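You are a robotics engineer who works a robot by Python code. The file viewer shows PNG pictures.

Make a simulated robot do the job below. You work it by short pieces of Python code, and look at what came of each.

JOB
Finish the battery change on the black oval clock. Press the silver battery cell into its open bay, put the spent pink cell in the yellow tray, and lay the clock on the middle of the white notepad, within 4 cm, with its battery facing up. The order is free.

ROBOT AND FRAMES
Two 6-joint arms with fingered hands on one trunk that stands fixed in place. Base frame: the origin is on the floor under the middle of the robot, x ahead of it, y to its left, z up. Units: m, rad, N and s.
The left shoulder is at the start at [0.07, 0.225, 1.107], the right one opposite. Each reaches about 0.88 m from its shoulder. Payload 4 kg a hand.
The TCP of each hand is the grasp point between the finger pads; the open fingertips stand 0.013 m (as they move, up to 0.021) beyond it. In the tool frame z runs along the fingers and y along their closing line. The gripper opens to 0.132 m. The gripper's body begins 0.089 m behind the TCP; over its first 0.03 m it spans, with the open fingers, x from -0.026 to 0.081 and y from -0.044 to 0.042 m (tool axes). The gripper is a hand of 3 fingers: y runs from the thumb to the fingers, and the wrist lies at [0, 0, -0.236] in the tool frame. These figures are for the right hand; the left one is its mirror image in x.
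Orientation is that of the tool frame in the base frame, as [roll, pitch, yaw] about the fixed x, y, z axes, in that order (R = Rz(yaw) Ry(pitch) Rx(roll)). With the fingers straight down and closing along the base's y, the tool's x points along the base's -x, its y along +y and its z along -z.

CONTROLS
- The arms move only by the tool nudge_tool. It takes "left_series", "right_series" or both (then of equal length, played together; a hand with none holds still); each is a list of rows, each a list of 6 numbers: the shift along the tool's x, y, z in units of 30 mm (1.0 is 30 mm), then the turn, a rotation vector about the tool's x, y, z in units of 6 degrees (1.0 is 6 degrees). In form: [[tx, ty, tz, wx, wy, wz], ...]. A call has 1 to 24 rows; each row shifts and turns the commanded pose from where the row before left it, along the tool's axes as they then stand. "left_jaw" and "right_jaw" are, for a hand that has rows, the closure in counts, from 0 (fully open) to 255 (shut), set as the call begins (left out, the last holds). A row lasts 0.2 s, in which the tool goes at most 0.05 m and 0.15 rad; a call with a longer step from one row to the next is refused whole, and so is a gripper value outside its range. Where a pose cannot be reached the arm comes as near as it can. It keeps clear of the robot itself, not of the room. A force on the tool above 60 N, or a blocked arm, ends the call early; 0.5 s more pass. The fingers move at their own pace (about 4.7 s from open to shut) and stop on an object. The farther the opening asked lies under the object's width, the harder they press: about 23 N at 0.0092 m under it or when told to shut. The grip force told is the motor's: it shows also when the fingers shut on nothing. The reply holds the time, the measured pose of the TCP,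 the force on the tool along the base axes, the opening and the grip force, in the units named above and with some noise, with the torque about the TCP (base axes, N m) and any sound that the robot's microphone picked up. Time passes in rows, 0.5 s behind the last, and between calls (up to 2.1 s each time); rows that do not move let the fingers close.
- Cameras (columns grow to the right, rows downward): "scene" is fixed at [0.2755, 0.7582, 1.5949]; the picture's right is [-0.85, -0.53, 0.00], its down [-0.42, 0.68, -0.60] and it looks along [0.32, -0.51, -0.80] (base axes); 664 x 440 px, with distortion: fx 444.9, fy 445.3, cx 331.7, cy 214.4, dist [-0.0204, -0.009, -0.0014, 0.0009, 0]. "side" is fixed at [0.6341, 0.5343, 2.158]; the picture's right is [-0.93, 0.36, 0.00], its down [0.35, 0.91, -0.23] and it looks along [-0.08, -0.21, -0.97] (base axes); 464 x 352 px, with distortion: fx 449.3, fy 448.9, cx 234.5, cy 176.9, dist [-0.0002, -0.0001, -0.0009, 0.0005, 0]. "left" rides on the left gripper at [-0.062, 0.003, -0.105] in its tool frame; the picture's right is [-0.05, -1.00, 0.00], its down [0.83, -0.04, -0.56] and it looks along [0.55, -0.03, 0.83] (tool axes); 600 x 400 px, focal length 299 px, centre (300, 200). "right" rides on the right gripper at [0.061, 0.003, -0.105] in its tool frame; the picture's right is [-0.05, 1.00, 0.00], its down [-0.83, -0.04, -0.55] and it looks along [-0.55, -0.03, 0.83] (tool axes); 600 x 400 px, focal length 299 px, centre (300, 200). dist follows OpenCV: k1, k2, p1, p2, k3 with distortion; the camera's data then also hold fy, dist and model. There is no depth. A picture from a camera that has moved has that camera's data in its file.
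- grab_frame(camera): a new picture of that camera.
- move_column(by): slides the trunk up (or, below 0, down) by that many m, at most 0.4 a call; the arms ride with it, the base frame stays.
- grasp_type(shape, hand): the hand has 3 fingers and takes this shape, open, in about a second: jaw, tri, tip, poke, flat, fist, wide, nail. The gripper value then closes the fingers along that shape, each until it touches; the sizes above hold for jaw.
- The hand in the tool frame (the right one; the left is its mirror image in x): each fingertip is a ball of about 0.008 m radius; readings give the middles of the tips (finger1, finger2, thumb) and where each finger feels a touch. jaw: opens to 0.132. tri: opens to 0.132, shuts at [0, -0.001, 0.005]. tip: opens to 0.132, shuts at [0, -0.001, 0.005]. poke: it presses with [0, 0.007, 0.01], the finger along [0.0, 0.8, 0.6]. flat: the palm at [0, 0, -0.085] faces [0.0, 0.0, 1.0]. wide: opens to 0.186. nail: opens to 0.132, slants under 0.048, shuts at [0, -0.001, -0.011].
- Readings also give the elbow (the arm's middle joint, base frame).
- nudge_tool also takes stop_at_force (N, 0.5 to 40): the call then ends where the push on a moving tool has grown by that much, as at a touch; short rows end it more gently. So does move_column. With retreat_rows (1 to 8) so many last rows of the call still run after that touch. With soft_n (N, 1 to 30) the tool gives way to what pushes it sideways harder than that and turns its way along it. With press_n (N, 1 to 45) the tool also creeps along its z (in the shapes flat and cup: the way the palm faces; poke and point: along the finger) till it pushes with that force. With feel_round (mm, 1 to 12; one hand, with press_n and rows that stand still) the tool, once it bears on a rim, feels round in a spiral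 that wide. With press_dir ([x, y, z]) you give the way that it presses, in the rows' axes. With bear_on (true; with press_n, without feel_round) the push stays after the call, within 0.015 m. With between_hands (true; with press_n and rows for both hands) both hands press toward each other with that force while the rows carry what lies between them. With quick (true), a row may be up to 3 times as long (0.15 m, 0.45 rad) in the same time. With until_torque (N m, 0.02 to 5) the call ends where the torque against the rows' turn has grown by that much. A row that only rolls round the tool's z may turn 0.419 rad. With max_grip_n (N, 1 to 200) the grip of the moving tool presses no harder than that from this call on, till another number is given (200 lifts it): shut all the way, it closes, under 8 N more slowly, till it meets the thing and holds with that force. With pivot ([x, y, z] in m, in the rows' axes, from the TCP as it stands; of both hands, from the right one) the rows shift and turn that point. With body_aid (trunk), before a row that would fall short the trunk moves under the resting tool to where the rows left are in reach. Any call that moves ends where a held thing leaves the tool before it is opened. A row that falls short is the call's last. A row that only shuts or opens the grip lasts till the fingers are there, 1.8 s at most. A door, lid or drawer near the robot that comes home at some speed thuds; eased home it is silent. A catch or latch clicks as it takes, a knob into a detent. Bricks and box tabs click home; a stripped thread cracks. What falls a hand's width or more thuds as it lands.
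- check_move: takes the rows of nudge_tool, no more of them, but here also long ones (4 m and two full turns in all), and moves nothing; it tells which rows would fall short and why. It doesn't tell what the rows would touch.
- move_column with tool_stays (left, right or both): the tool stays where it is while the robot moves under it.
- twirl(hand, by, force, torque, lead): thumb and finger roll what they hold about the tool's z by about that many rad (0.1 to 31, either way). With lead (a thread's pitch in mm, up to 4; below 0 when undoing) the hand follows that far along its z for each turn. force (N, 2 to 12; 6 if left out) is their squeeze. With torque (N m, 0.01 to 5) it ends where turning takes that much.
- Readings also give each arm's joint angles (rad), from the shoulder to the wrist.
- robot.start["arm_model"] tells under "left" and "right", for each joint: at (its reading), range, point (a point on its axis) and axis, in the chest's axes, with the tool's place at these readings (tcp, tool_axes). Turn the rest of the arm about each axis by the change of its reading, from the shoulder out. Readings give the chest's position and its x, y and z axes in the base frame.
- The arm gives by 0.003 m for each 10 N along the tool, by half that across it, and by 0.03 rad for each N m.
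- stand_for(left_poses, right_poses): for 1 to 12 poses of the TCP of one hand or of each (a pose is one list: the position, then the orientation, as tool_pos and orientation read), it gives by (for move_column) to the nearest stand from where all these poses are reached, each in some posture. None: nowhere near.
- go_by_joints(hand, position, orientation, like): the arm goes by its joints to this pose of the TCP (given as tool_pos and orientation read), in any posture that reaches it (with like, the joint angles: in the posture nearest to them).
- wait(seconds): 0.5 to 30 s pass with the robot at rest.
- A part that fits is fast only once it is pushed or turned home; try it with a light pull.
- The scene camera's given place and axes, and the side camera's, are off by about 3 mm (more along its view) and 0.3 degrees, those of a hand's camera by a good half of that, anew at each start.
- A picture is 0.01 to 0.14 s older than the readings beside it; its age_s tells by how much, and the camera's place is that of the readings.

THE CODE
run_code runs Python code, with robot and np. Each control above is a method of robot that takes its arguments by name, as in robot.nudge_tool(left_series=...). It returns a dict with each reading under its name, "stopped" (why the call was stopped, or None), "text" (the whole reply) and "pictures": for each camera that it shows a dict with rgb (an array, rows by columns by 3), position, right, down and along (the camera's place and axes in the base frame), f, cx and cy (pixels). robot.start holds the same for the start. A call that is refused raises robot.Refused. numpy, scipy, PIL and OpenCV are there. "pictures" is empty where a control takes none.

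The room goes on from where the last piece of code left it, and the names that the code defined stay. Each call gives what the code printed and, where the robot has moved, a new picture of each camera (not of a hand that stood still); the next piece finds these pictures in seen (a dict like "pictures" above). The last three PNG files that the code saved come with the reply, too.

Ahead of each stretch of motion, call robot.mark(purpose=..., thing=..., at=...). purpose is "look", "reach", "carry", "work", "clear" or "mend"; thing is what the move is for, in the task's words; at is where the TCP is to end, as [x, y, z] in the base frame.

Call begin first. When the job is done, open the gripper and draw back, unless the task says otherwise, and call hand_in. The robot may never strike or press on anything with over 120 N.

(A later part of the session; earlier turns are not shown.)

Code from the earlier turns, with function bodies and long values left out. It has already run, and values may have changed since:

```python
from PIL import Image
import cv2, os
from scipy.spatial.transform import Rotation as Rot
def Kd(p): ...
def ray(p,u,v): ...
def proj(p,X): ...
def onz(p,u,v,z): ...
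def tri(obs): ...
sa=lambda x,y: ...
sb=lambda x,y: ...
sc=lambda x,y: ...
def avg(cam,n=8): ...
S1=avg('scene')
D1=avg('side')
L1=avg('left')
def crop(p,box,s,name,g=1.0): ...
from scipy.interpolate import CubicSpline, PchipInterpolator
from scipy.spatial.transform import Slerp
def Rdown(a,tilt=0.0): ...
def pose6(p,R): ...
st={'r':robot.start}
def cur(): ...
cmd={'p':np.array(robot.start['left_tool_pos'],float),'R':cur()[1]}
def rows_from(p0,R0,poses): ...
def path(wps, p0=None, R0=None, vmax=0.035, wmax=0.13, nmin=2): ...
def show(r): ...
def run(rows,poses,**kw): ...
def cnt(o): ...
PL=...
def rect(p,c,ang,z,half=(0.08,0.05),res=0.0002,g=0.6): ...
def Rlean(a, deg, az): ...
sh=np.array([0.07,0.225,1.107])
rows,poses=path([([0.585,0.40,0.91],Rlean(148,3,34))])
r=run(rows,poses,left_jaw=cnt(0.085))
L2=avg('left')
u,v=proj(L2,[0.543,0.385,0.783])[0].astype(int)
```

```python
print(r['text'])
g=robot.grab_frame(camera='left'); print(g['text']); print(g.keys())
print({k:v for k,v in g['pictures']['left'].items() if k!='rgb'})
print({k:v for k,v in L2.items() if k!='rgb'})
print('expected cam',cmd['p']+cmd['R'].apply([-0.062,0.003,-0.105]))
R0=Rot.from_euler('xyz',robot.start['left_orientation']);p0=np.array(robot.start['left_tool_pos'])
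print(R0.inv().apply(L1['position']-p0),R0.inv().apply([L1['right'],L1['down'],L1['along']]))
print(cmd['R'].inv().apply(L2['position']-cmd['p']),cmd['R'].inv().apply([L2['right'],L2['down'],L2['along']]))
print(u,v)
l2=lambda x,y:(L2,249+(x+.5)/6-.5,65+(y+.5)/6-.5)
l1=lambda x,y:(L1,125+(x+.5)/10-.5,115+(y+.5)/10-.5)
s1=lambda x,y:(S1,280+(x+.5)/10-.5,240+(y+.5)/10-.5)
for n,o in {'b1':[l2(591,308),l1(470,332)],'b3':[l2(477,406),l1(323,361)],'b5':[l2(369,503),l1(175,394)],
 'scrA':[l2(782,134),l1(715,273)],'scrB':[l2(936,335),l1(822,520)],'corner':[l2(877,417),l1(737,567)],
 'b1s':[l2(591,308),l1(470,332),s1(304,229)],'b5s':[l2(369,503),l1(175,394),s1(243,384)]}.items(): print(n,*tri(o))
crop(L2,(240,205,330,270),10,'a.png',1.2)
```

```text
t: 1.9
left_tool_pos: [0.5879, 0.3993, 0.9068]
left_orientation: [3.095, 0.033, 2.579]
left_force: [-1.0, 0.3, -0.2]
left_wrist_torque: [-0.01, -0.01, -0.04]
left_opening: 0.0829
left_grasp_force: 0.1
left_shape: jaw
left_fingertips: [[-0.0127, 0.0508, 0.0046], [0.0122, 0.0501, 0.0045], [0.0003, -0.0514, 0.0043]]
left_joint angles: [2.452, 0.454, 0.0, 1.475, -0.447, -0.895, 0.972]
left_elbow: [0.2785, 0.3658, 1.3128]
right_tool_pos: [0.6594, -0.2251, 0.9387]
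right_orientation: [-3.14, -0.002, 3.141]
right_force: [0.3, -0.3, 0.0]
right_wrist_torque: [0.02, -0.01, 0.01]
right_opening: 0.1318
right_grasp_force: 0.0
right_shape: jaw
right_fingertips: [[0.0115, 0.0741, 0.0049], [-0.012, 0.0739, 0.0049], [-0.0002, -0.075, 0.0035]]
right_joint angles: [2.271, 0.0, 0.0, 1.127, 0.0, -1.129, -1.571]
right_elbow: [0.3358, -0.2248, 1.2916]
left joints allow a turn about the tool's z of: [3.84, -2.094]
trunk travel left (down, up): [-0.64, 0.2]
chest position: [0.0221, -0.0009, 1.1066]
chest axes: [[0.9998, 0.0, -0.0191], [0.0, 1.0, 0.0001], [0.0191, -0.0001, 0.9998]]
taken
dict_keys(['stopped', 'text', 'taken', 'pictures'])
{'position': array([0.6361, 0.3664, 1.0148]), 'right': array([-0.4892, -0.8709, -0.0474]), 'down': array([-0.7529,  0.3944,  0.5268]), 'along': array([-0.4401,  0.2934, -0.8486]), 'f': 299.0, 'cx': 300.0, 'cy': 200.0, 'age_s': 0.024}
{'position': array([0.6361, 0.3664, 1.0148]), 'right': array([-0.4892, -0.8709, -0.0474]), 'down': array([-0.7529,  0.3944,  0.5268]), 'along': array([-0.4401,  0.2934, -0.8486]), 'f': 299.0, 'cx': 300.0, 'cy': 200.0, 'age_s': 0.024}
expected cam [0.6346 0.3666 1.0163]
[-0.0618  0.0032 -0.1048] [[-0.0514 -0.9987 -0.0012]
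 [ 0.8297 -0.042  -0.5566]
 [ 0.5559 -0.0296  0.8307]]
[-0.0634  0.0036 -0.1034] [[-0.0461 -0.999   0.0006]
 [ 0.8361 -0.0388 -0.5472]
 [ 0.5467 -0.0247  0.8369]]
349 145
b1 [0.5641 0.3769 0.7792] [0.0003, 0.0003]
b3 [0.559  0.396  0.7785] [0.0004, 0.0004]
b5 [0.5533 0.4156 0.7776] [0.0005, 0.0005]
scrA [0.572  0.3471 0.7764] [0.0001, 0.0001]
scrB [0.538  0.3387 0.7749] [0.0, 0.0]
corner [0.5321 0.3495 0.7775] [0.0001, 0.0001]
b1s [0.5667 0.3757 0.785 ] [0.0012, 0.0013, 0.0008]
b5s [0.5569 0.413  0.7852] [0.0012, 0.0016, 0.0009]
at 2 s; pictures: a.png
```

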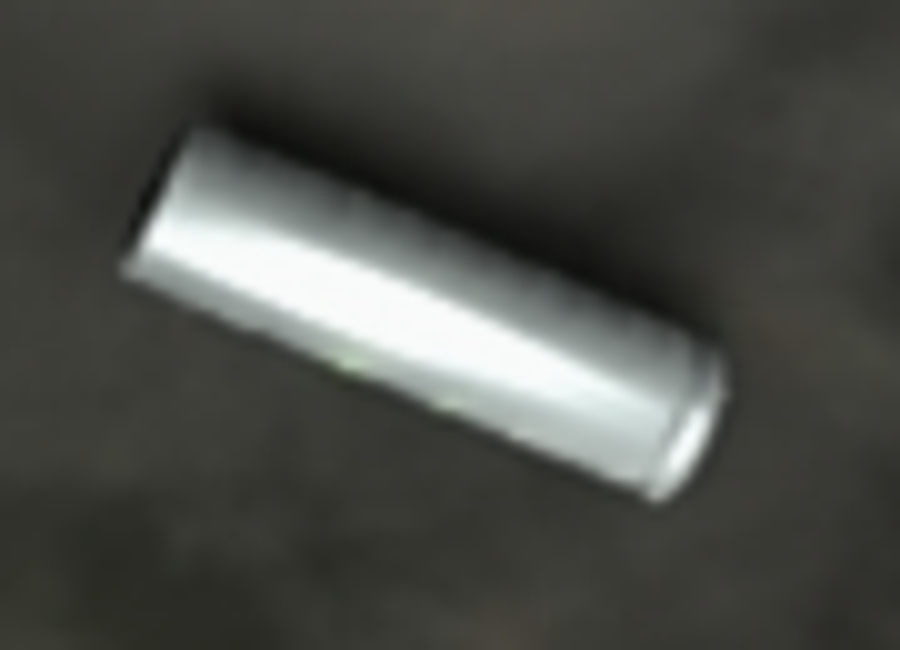

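```python
Mp=R0.inv().apply(L1['position']-p0); MA=R0.inv().apply([L1['right'],L1['down'],L1['along']])
def tcp_of(p):
    R,_=Rot.align_vectors(np.array([p['right'],p['down'],p['along']]),MA)
    return p['position']-R.apply(Mp),R
print(tcp_of(L2)[0],tcp_of(L2)[1].as_euler('xyz'))
Rp=Rlean(123.5,7,33.5); gp=np.array([0.573,0.637,0.767])
pre=gp+Rp.apply([0,0,-0.04])
rows,poses=path([(gp+np.array([0,-0.04,0.075]),Rlean(126,6.7,33.5)),(pre,Rp)])
print(len(rows),robot.check_move(left_series=rows)['text'])
r=run(rows,poses,left_jaw=cnt(0.042)); show(r); print(cmd['p'],cmd['R'].as_euler('xyz'))
L3=avg('left'); print(tcp_of(L3)[0],tcp_of(L3)[1].as_euler('xyz'))
crop(L3,(180,40,420,260),5,'a.png',0.8)
Image.fromarray(rect(L3,(0.573,0.637),124,0.759,half=(0.05,0.03),res=0.0001,g=1)).save('b.png')
```

```text
[0.5879 0.3994 0.908 ] [3.0912 0.0322 2.5767]
8 every row is in reach
left fingertips at the last pose, as now bent (base frame): [[0.618, 0.651, 0.808], [0.605, 0.671, 0.808], [0.527, 0.605, 0.796]]
t 4.0
stopped None
left_tool_pos [0.57, 0.6323, 0.8081]
left_orientation [3.023, 0.009, 2.151]
left_force [0.3, -0.2, -0.5]
left_wrist_torque [0.02, 0.01, 0.03]
left_opening 0.0417
left_grasp_force 0.0
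left_fingertips [[-0.0116, 0.0287, 0.0046], [0.0115, 0.029, 0.0048], [-0.0001, -0.0296, 0.0033]]
left_joint angles [2.042, 0.801, 0.0, 0.876, -0.361, -0.934, 0.016]
[0.5689 0.6343 0.8067] [3.0194 0.     2.1555]
[0.5709 0.6334 0.808 ] [3.0235 0.0106 2.1509]
at 4 s; pictures: scene, left, side, a.png, b.png
```

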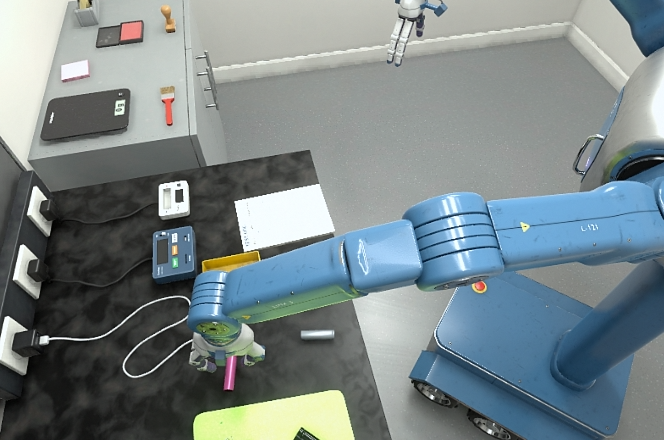

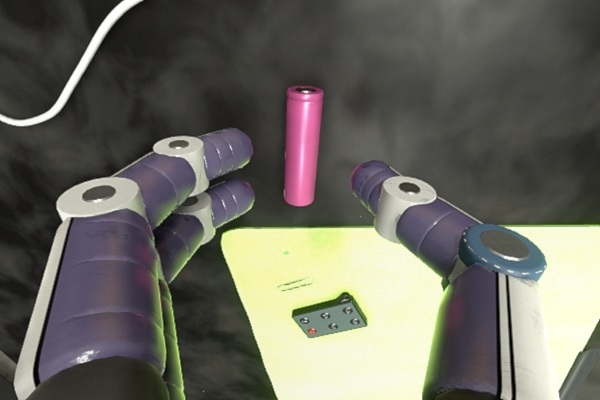

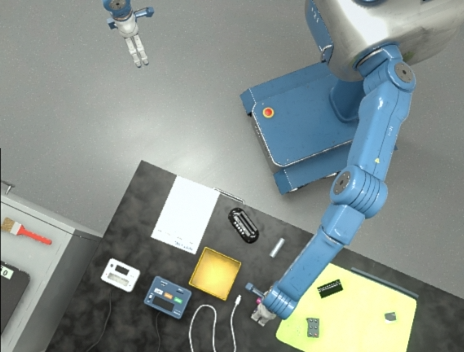

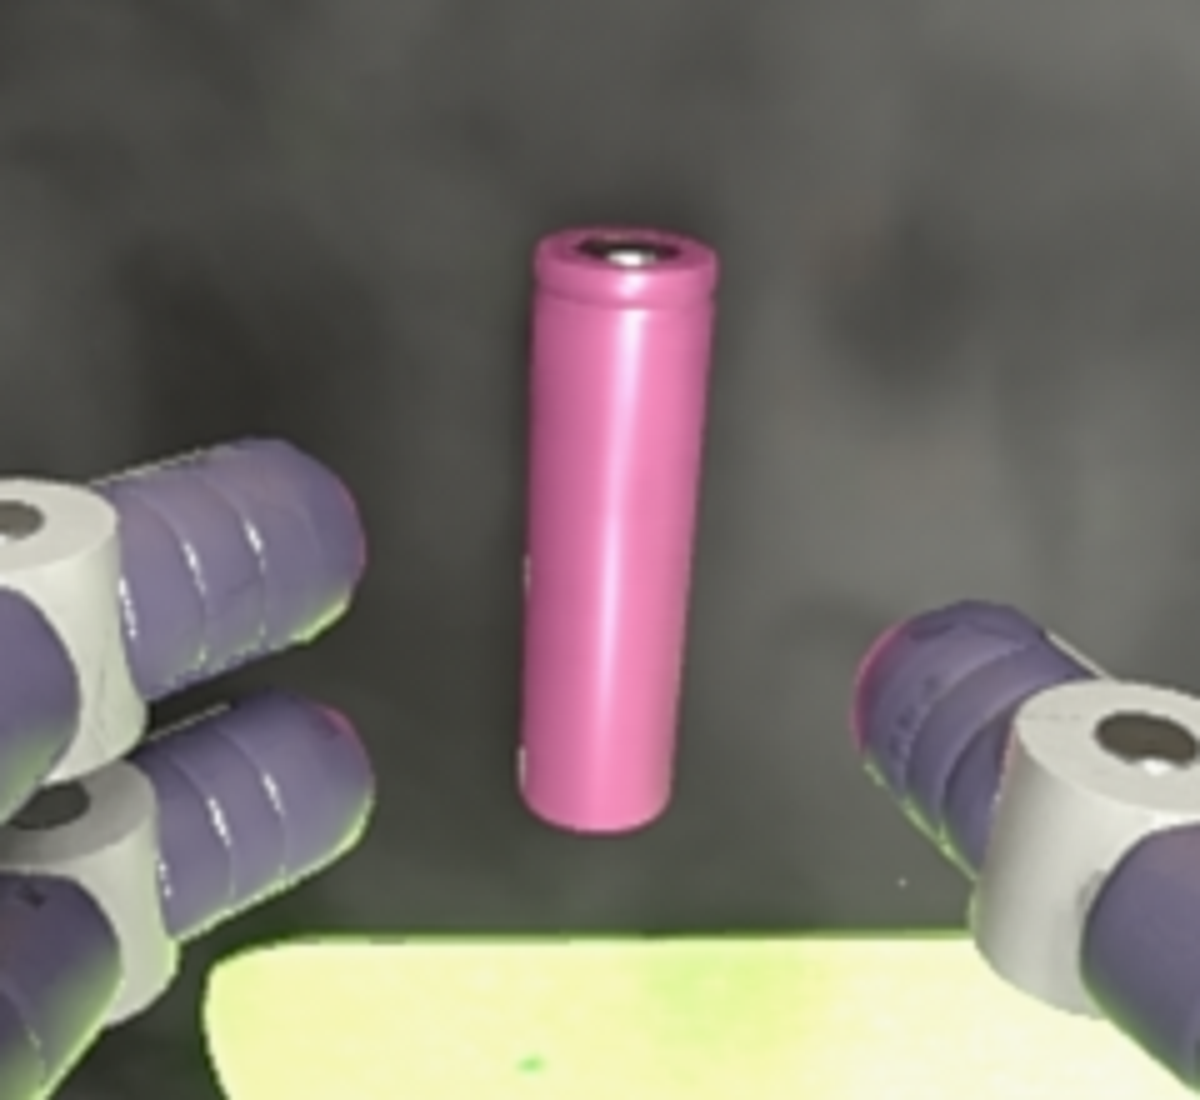

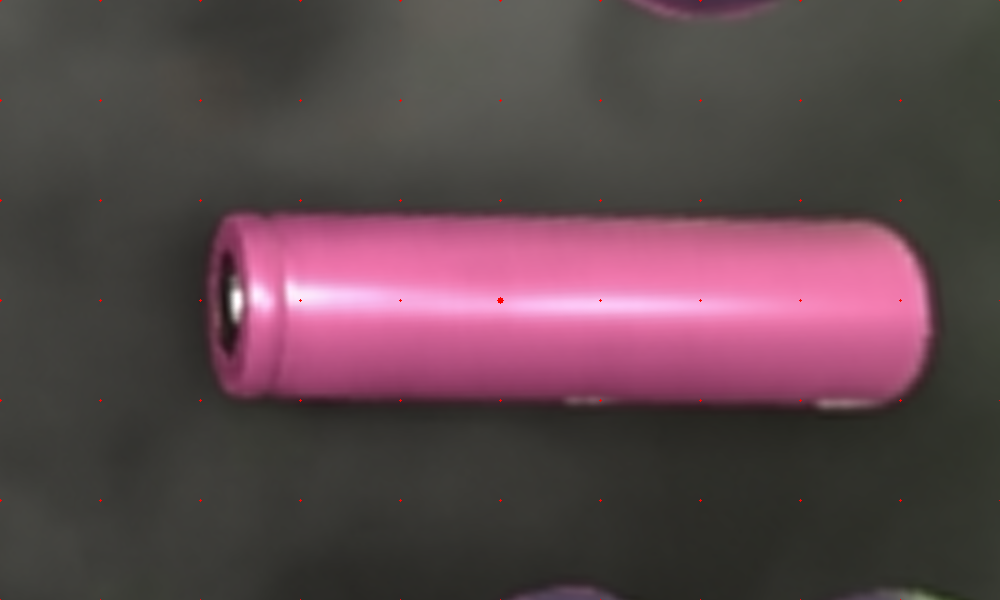

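```python
def toolcam(p,dp=np.zeros(3),dr=np.zeros(3)):
    q=dict(p); A=Rot.from_rotvec(dr).apply(MA); q['position']=Mp+dp; q['right'],q['down'],q['along']=A; return q
def sph(p,c,rad,n=60):
    d=np.array(c)-p['position']; L=np.linalg.norm(d); d/=L
    a=np.cross(d,[0.3,0.5,0.1]); a/=np.linalg.norm(a); b=np.cross(d,a); t=np.linspace(0,2*np.pi,n)
    return np.array(c)-d*rad**2/L+rad*np.sqrt(1-rad**2/L**2)*(np.cos(t)[:,None]*a+np.sin(t)[:,None]*b)
def overlay(p,box,s,pts,name,g=0.8):
    im=np.array(crop(p,box,s,name,g)).copy()
    cols=[(255,0,0),(0,255,0),(0,200,255),(255,255,0)]
    for i,X in enumerate(pts):
        for u,v in proj(p,X): cv2.circle(im,(int(round((u-box[0]+.5)*s-.5)),int(round((v-box[1]+.5)*s-.5))),1,cols[i%4],-1)
    Image.fromarray(im).save(name)
T3=toolcam(L3)
overlay(T3,(180,110,420,240),5,[sph(T3,c,0.008) for c in [[-0.012,0.029,0.0048],[0.012,0.029,0.0048],[0,-0.0298,0.0038]]],'a.png')
T2=toolcam(L2)
overlay(T2,(140,110,470,240),4,[sph(T2,c,0.008) for c in [[-0.012,0.0504,0.0048],[0.012,0.0504,0.0048],[0,-0.0513,0.0038]]],'b.png')
# table height by texture match between hand views
def gray(p,c,z,half,res=0.001):
    xs=np.arange(-half[0],half[0],res); ys=np.arange(half[1],-half[1],-res)
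    X=np.array([c[0],c[1],z])+xs[None,:,None]*np.array([1,0,0])+ys[:,None,None]*np.array([0,1,0])
    uv=proj(p,X.reshape(-1,3)).reshape(len(ys),len(xs),2).astype(np.float32)
    return cv2.remap(np.asarray(p['rgb'],np.float32),uv[...,0],uv[...,1],cv2.INTER_LINEAR)
ims=[gray(p,(0.55,0.55),0.75,(0.25,0.35)) for p in (S1,L2,L3)]
Image.fromarray((255*(np.hstack(ims)/255)**0.7).astype(np.uint8)).save('c.png')
```

```text
at 4 s; pictures: a.png, b.png, c.png
```

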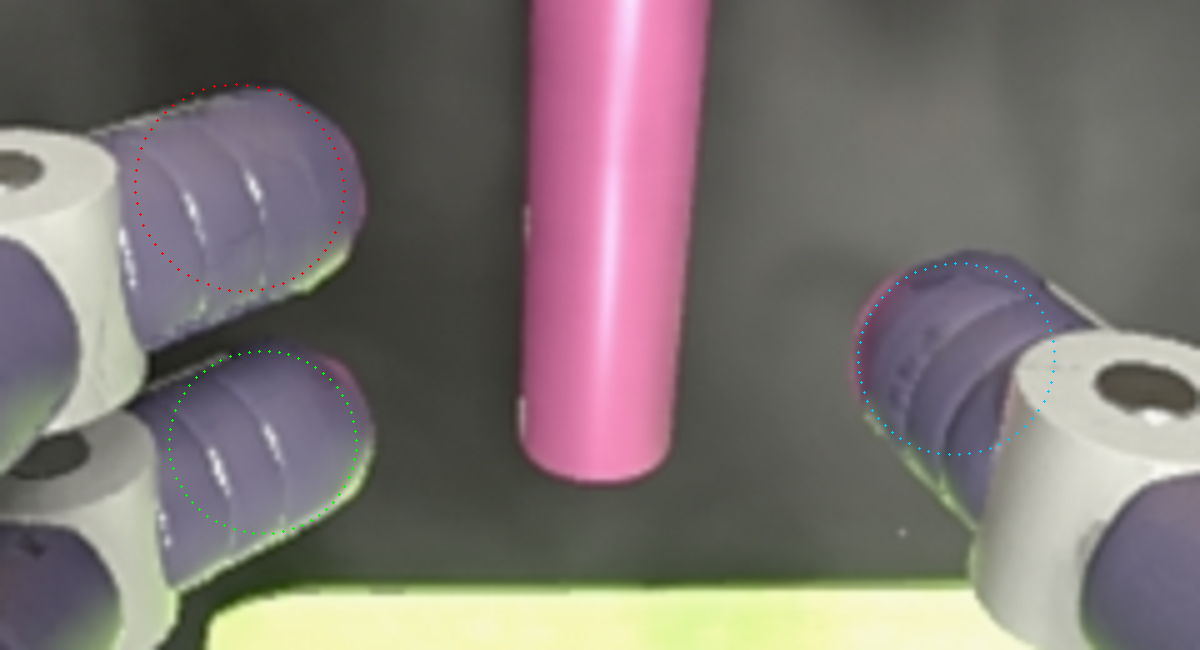

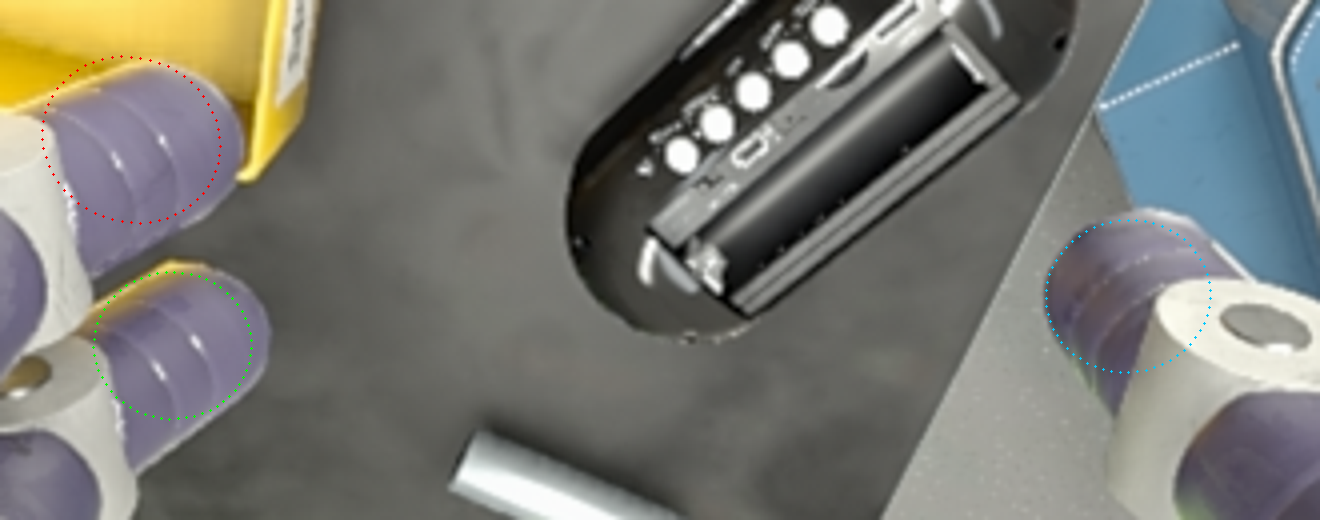

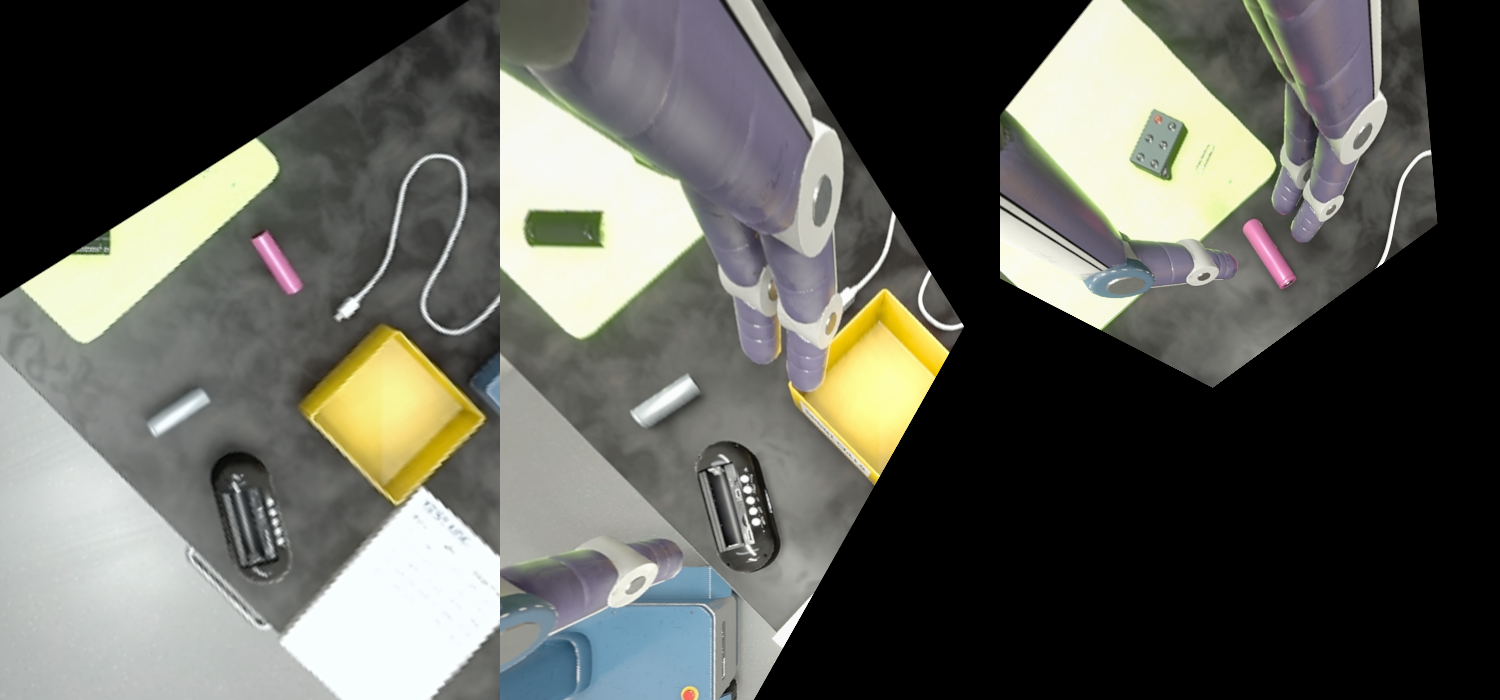

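```python
def line(p1,R1,steps,p0=None,R0=None):
    # straight line, with given relative step lengths
    p0=cmd['p'] if p0 is None else p0; R0=cmd['R'] if R0 is None else R0
    u=np.minimum(np.cumsum(steps)/np.sum(steps),1); g=Slerp([0,1],Rot.concatenate([R0,R1]))
    poses=[(p0+(np.array(p1)-p0)*x,g(x)) for x in u]
    return rows_from(p0,R0,poses),poses
Z=[[0.0]*6]
rows,poses=line([0.5695,0.642,0.7645],Rp,[5,5,5,5,5,5,4,3,2,1.5,1,1])
r=run(rows,poses,left_jaw=cnt(0.033),stop_at_force=3); print(r['text'][:600])
L4=avg('left',4); print(tcp_of(L4)[0],tcp_of(L4)[1].as_euler('xyz'))
crop(L4,(180,60,420,290),5,'a.png',0.8)
Image.fromarray(rect(L4,(0.573,0.637),124,0.759,half=(0.05,0.03),res=0.0001,g=1)).save('b.png')
```

```text
t: 6.6
left_tool_pos: [0.5709, 0.6407, 0.767]
left_orientation: [3.023, 0.009, 2.151]
left_force: [-0.1, -0.1, -0.8]
left_wrist_torque: [-0.02, 0.02, -0.01]
left_opening: 0.0338
left_grasp_force: 0.1
left_shape: jaw
left_fingertips: [[-0.0122, 0.0248, 0.0046], [0.0118, 0.0255, 0.0045], [0.0002, -0.0255, 0.0038]]
left_touch: [-, -, [0.0053, -0.0285, 0.0151]]
left_joint angles: [1.873, 0.775, 0.0, 0.757, -0.211, -0.915, -0.065]
left_elbow: [0.3005, 0.4516, 1.1429]
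right_tool_pos: [0.6594, -0.2251, 0.9387]
right_orientation: [-3.14, -0.002, 3.141]
right_force: [-0.5, -0.2, 0.1]
right_wrist_torque
[0.572  0.6407 0.7672] [3.0249 0.0103 2.1515]
at 7 s; pictures: scene, left, side, a.png, b.png
```

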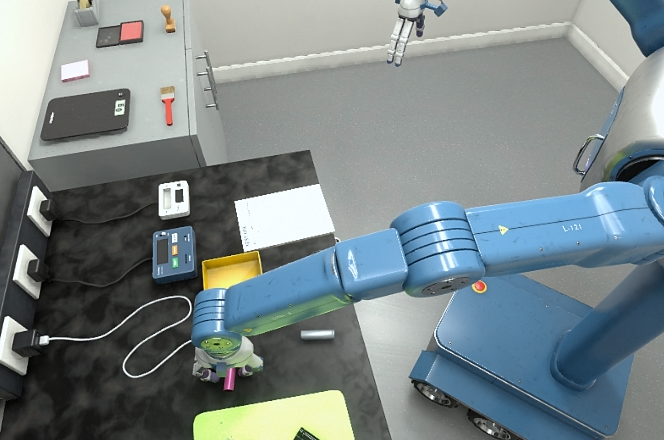

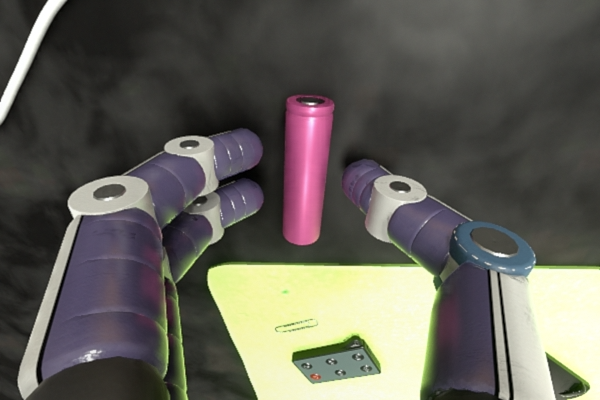

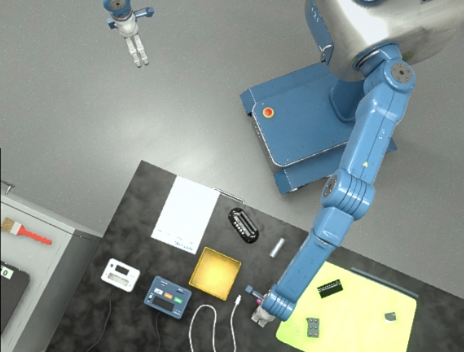

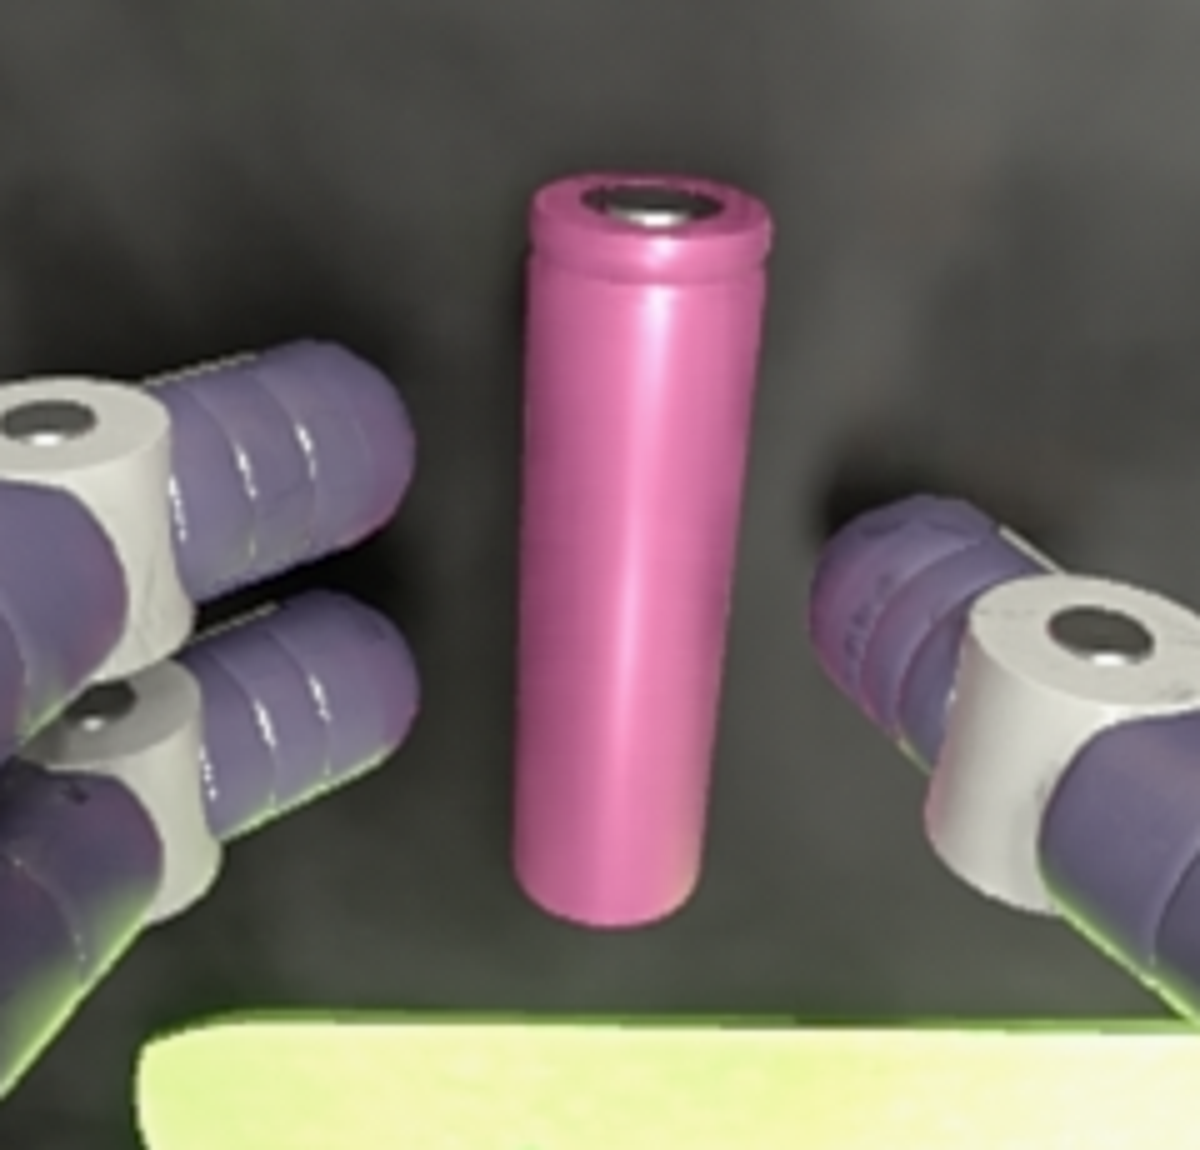

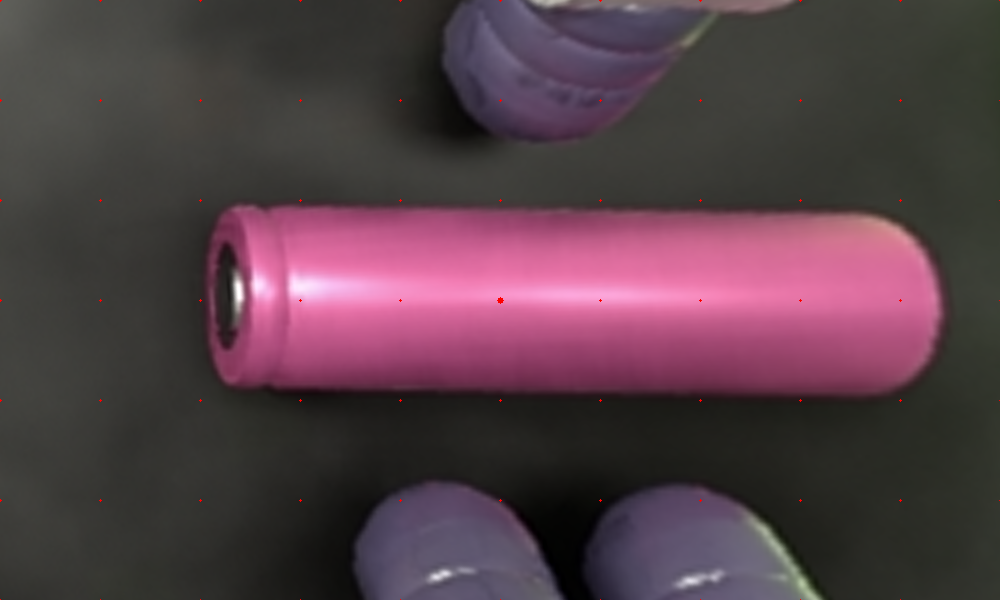

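```python
print(r['stopped'],cmd['p'])
def show(r):
    print('stopped:',r['stopped'])
    print('\n'.join(l for l in r['text'].split('\n') if not l.startswith(('right','chest','trunk','left_elbow','left_shape'))))
r=run(Z*3,[],left_jaw=255,max_grip_n=9); show(r)
L5=avg('left',4)
crop(L5,(180,60,420,290),5,'a.png',0.8)
```

```text
stopped in row 10 (left hand): the force on the tool changed by as much as was asked; the commanded pose now lies on the row's line, as far along as the tool got [0.5709 0.6407 0.767 ]
stopped: None
t: 8.9
left_tool_pos: [0.5705, 0.6411, 0.768]
left_orientation: [3.023, 0.009, 2.151]
left_force: [-0.8, -0.4, -1.0]
left_mean force: [-0.07, 0.08, 0.12]
left_wrist_torque: [0.01, 0.01, 0.0]
left_opening: 0.0137
left_grasp_force: 9.5
left_fingertips: [[-0.0125, 0.0136, 0.0049], [0.0121, 0.0145, 0.005], [0.0002, -0.016, 0.0038]]
left_touch: [[-0.0107, 0.008, 0.0071], [0.0126, 0.0081, 0.006], [0.0002, -0.0091, 0.0058]]
left_joint angles: [1.88, 0.778, 0.0, 0.764, -0.218, -0.911, -0.063]
left joints allow a turn about the tool's z of: [2.793, -2.967]
at 9 s; pictures: scene, left, side, a.png
```

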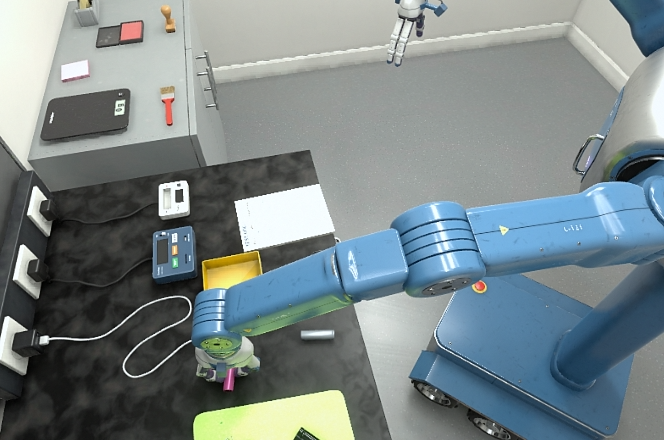

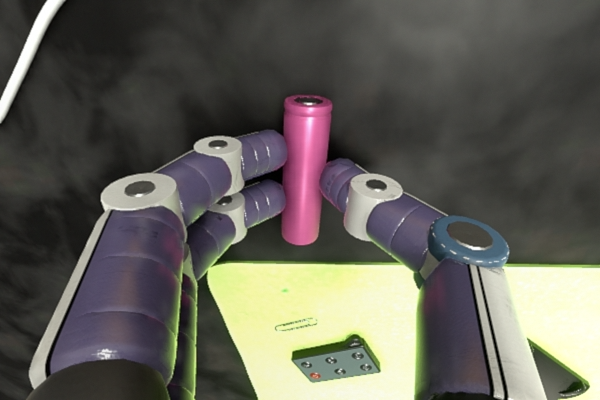

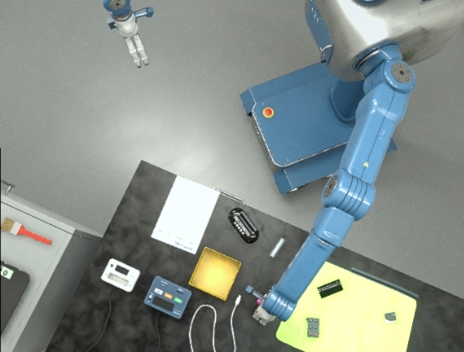

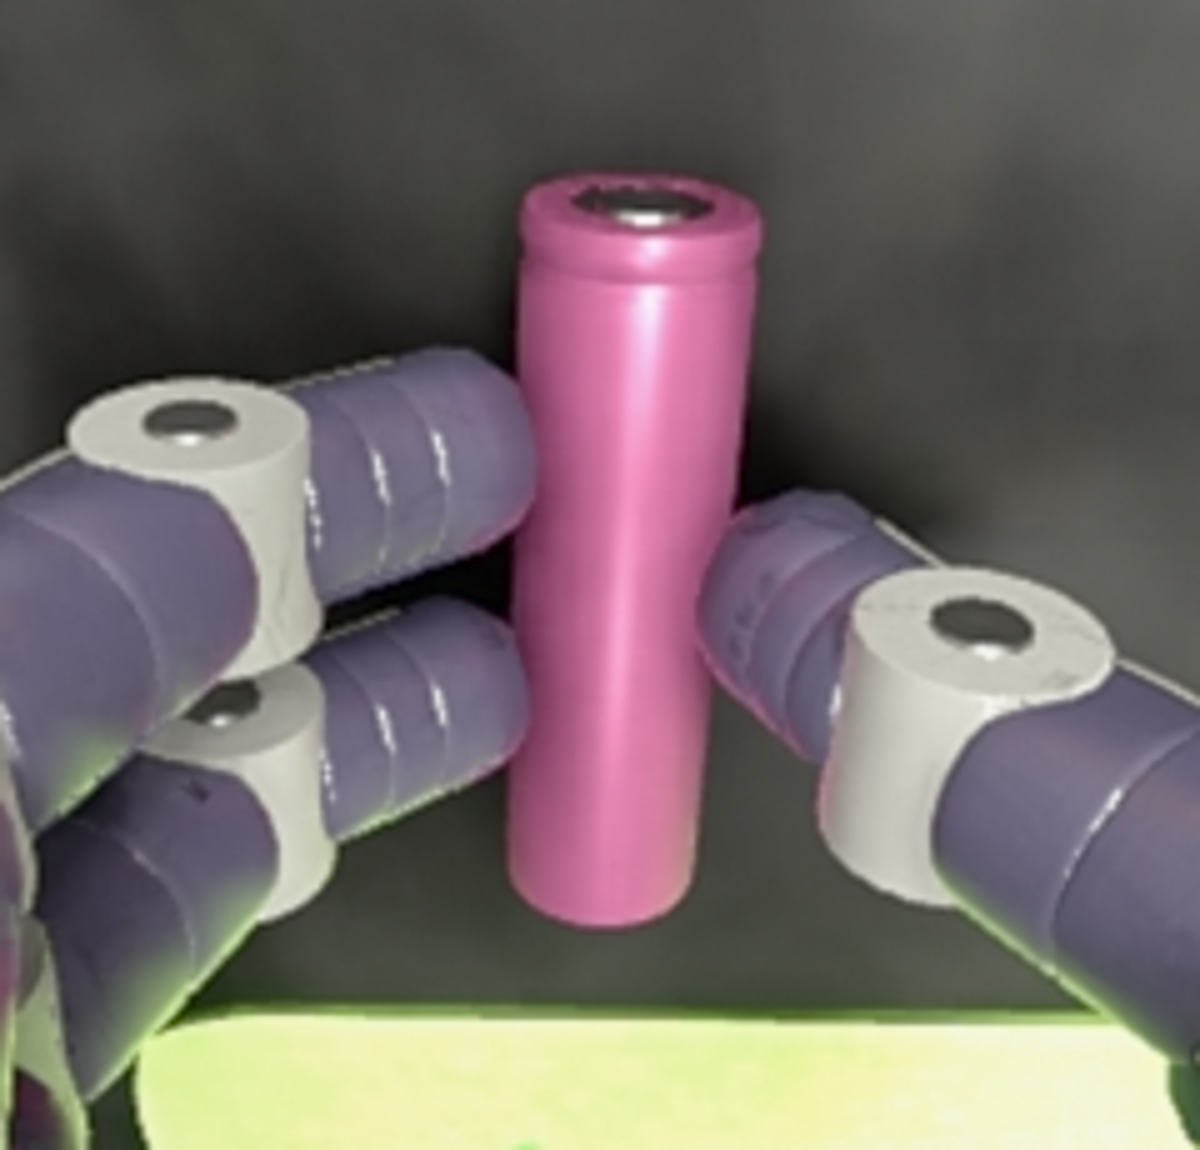

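```python
robot.mark(purpose="carry",thing="spent pink cell",at=[0.679,0.490,0.771])
Rt=Rlean(124,9.5,34)
rows,poses=path([([0.575,0.633,0.80],Rp),([0.625,0.565,0.83],Rlean(124,8.5,34)),([0.674,0.496,0.812],Rt),([0.679,0.490,0.785],Rt)],vmax=0.026)
print(len(rows),robot.check_move(left_series=rows)['text'])
r=run(rows,poses); show(r)
L6=avg('left',4)
```

```text
11 every row is in reach
left fingertips at the last pose, as now bent (base frame): [[0.697, 0.488, 0.784], [0.684, 0.507, 0.784], [0.666, 0.481, 0.779]]
stopped: None
t: 11.9
left_tool_pos: [0.6821, 0.4897, 0.7862]
left_orientation: [2.979, -0.001, 2.167]
left_force: [0.0, 0.2, 0.0]
left_wrist_torque: [-0.02, -0.01, 0.01]
left_opening: 0.0137
left_grasp_force: 8.9
left_fingertips: [[-0.0125, 0.0136, 0.0049], [0.0121, 0.0145, 0.005], [0.0002, -0.016, 0.0038]]
left_touch: [[-0.0118, 0.0076, 0.0059], [0.0123, 0.0081, 0.0057], [0.0002, -0.0091, 0.006]]
left_joint angles: [1.864, 0.442, 0.0, 0.784, -0.187, -0.883, 0.269]
left joints allow a turn about the tool's z of: [3.142, -2.618]
at 12 s; pictures: scene, left, side
```

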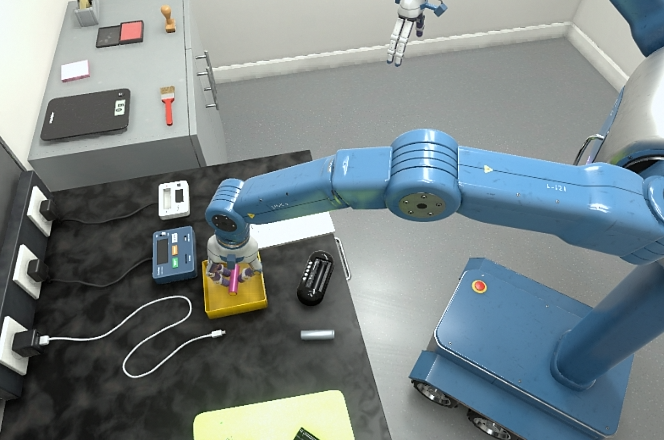

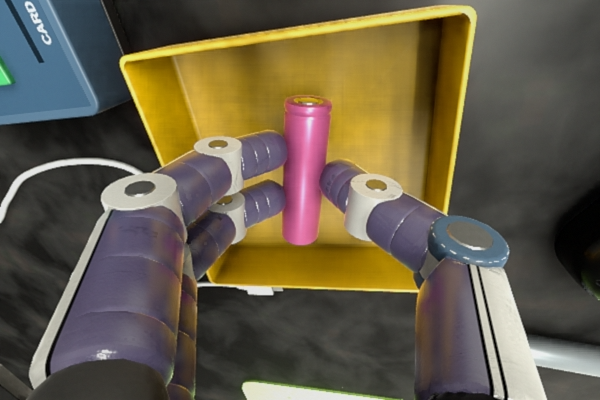

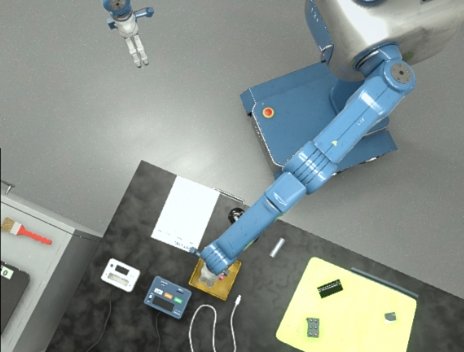

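```python
rows,poses=line(cmd['p']+np.array([-0.001,0,-0.018]),Rt,[4,4,3,2,1.5,1.5,1,1])
r=run(rows,poses,stop_at_force=2); show(r)
if r['left_tool_pos'][2]<0.777:
    robot.mark(purpose="clear",thing="spent pink cell",at=[0.672,0.487,0.82])
    r=run(Z*2,[],left_jaw=cnt(0.034)); show(r)
Image.fromarray(rect(L2,(0.476,0.487),32,0.759,half=(0.05,0.03),res=0.0001,g=1)).save('b.png')
```

```text
stopped: stopped in row 8 (left hand): the force on the tool changed by as much as was asked; the commanded pose now lies on the row's line, as far along as the tool got
t: 14.9
left_tool_pos: [0.6771, 0.4905, 0.7709]
left_orientation: [2.977, -0.001, 2.167]
left_force: [0.5, -0.7, 0.2]
left_wrist_torque: [0.01, 0.0, -0.01]
left_opening: 0.0134
left_grasp_force: 9.4
left_fingertips: [[-0.0125, 0.0136, 0.0049], [0.0121, 0.0145, 0.005], [0.0002, -0.016, 0.0038]]
left_touch: [[-0.011, 0.0079, 0.006], [0.012, 0.0083, 0.0058], [-0.0007, -0.0099, 0.0052]]
left_joint angles: [1.831, 0.44, 0.0, 0.778, -0.171, -0.855, 0.262]
left joints allow a turn about the tool's z of: [3.142, -2.618]
stopped in row 8 (left hand): the force on the tool changed by as much as was asked; the commanded pose now lies on the row's line, as far along as the tool got
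stopped: None
t: 16.3
left_tool_pos: [0.6779, 0.4887, 0.7699]
left_orientation: [2.981, -0.001, 2.169]
left_force: [0.5, 0.7, 2.4]
left_mean force: [0.22, 0.02, 1.53]
left_wrist_torque: [-0.04, 0.04, 0.02]
left_opening: 0.0356
left_grasp_force: 0.1
left_fingertips: [[-0.0118, 0.0239, 0.0053], [0.0125, 0.0247, 0.006], [-0.0004, -0.0269, 0.0052]]
left_touch: [-, -, [-0.0007, -0.031, 0.0141]]
left_joint angles: [1.836, 0.44, 0.0, 0.787, -0.175, -0.857, 0.264]
left joints allow a turn about the tool's z of: [3.142, -2.618]
at 17 s; pictures: scene, left, side, b.png
```

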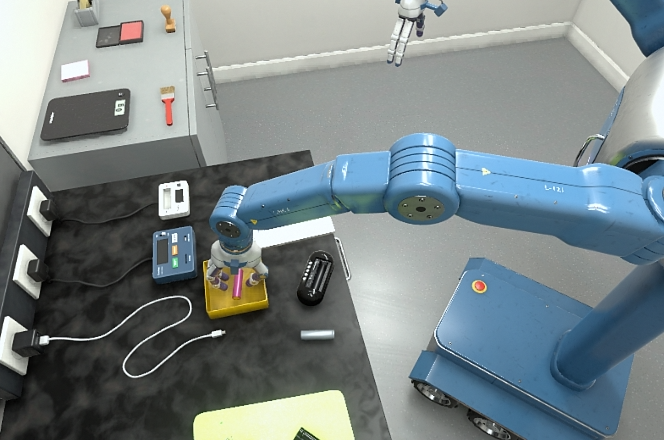

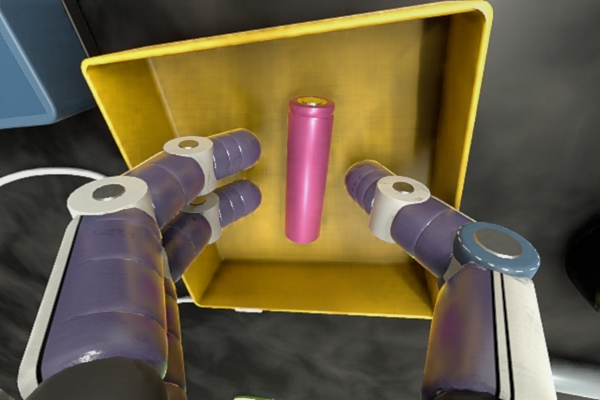

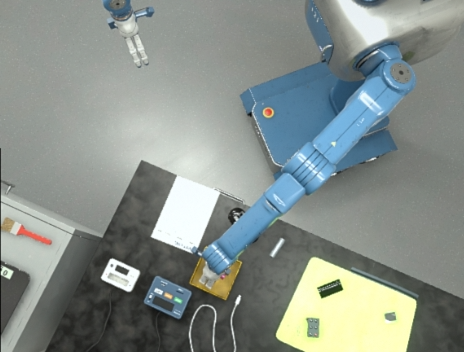

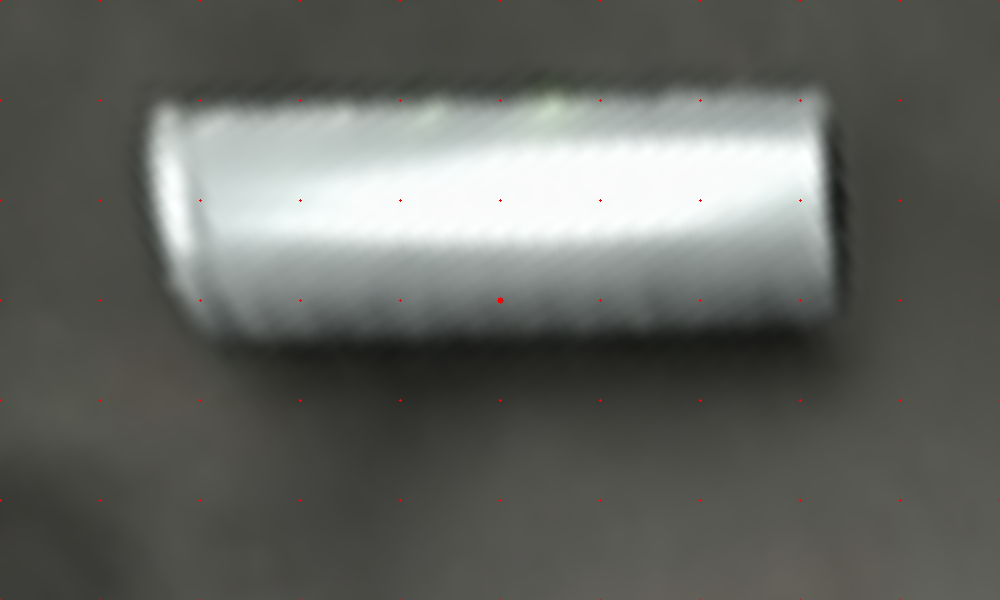

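```python
robot.mark(purpose="reach",thing="silver battery cell",at=[0.473,0.492,0.767])
Rs=Rdown(34)
rows,poses=path([([0.673,0.487,0.812],Rt),([0.62,0.488,0.845],Rlean(100,7,34)),([0.51,0.491,0.85],Rlean(48,1.5,34)),([0.473,0.492,0.835],Rs)],vmax=0.032)
print(len(rows),robot.check_move(left_series=rows)['text'])
r=run(rows,poses); show(r)
L7=avg('left'); print(tcp_of(L7)[0],tcp_of(L7)[1].as_euler('xyz'))
crop(L7,(0,20,200,180),6,'a.png',0.6)
Image.fromarray(rect(L7,(0.473,0.492),34,0.759,half=(0.05,0.03),res=0.0001,g=1)).save('b.png')
Image.fromarray(rect(L7,(0.543,0.385),105,0.780,half=(0.08,0.045),res=0.000125)).save('c.png')
```

```text
15 every row is in reach
left fingertips at the last pose, as now bent (base frame): [[0.478, 0.463, 0.827], [0.497, 0.477, 0.826], [0.459, 0.512, 0.829]]
stopped: None
t: 21.6
left_tool_pos: [0.474, 0.4894, 0.8321]
left_orientation: [-3.141, -0.002, 0.594]
left_force: [0.2, 0.2, 0.4]
left_wrist_torque: [0.02, 0.02, 0.0]
left_opening: 0.0341
left_grasp_force: 0.0
left_fingertips: [[-0.0118, 0.0239, 0.0053], [0.0125, 0.0247, 0.006], [0.0003, -0.0257, 0.004]]
left_joint angles: [2.637, 1.028, 0.0, 1.709, -1.107, -0.979, -0.834]
left joints allow a turn about the tool's z of: [2.094, -3.84]
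[0.4738 0.4891 0.8315] [3.1407 0.0008 0.5922]
at 22 s; pictures: scene, left, side, a.png, b.png, c.png
```

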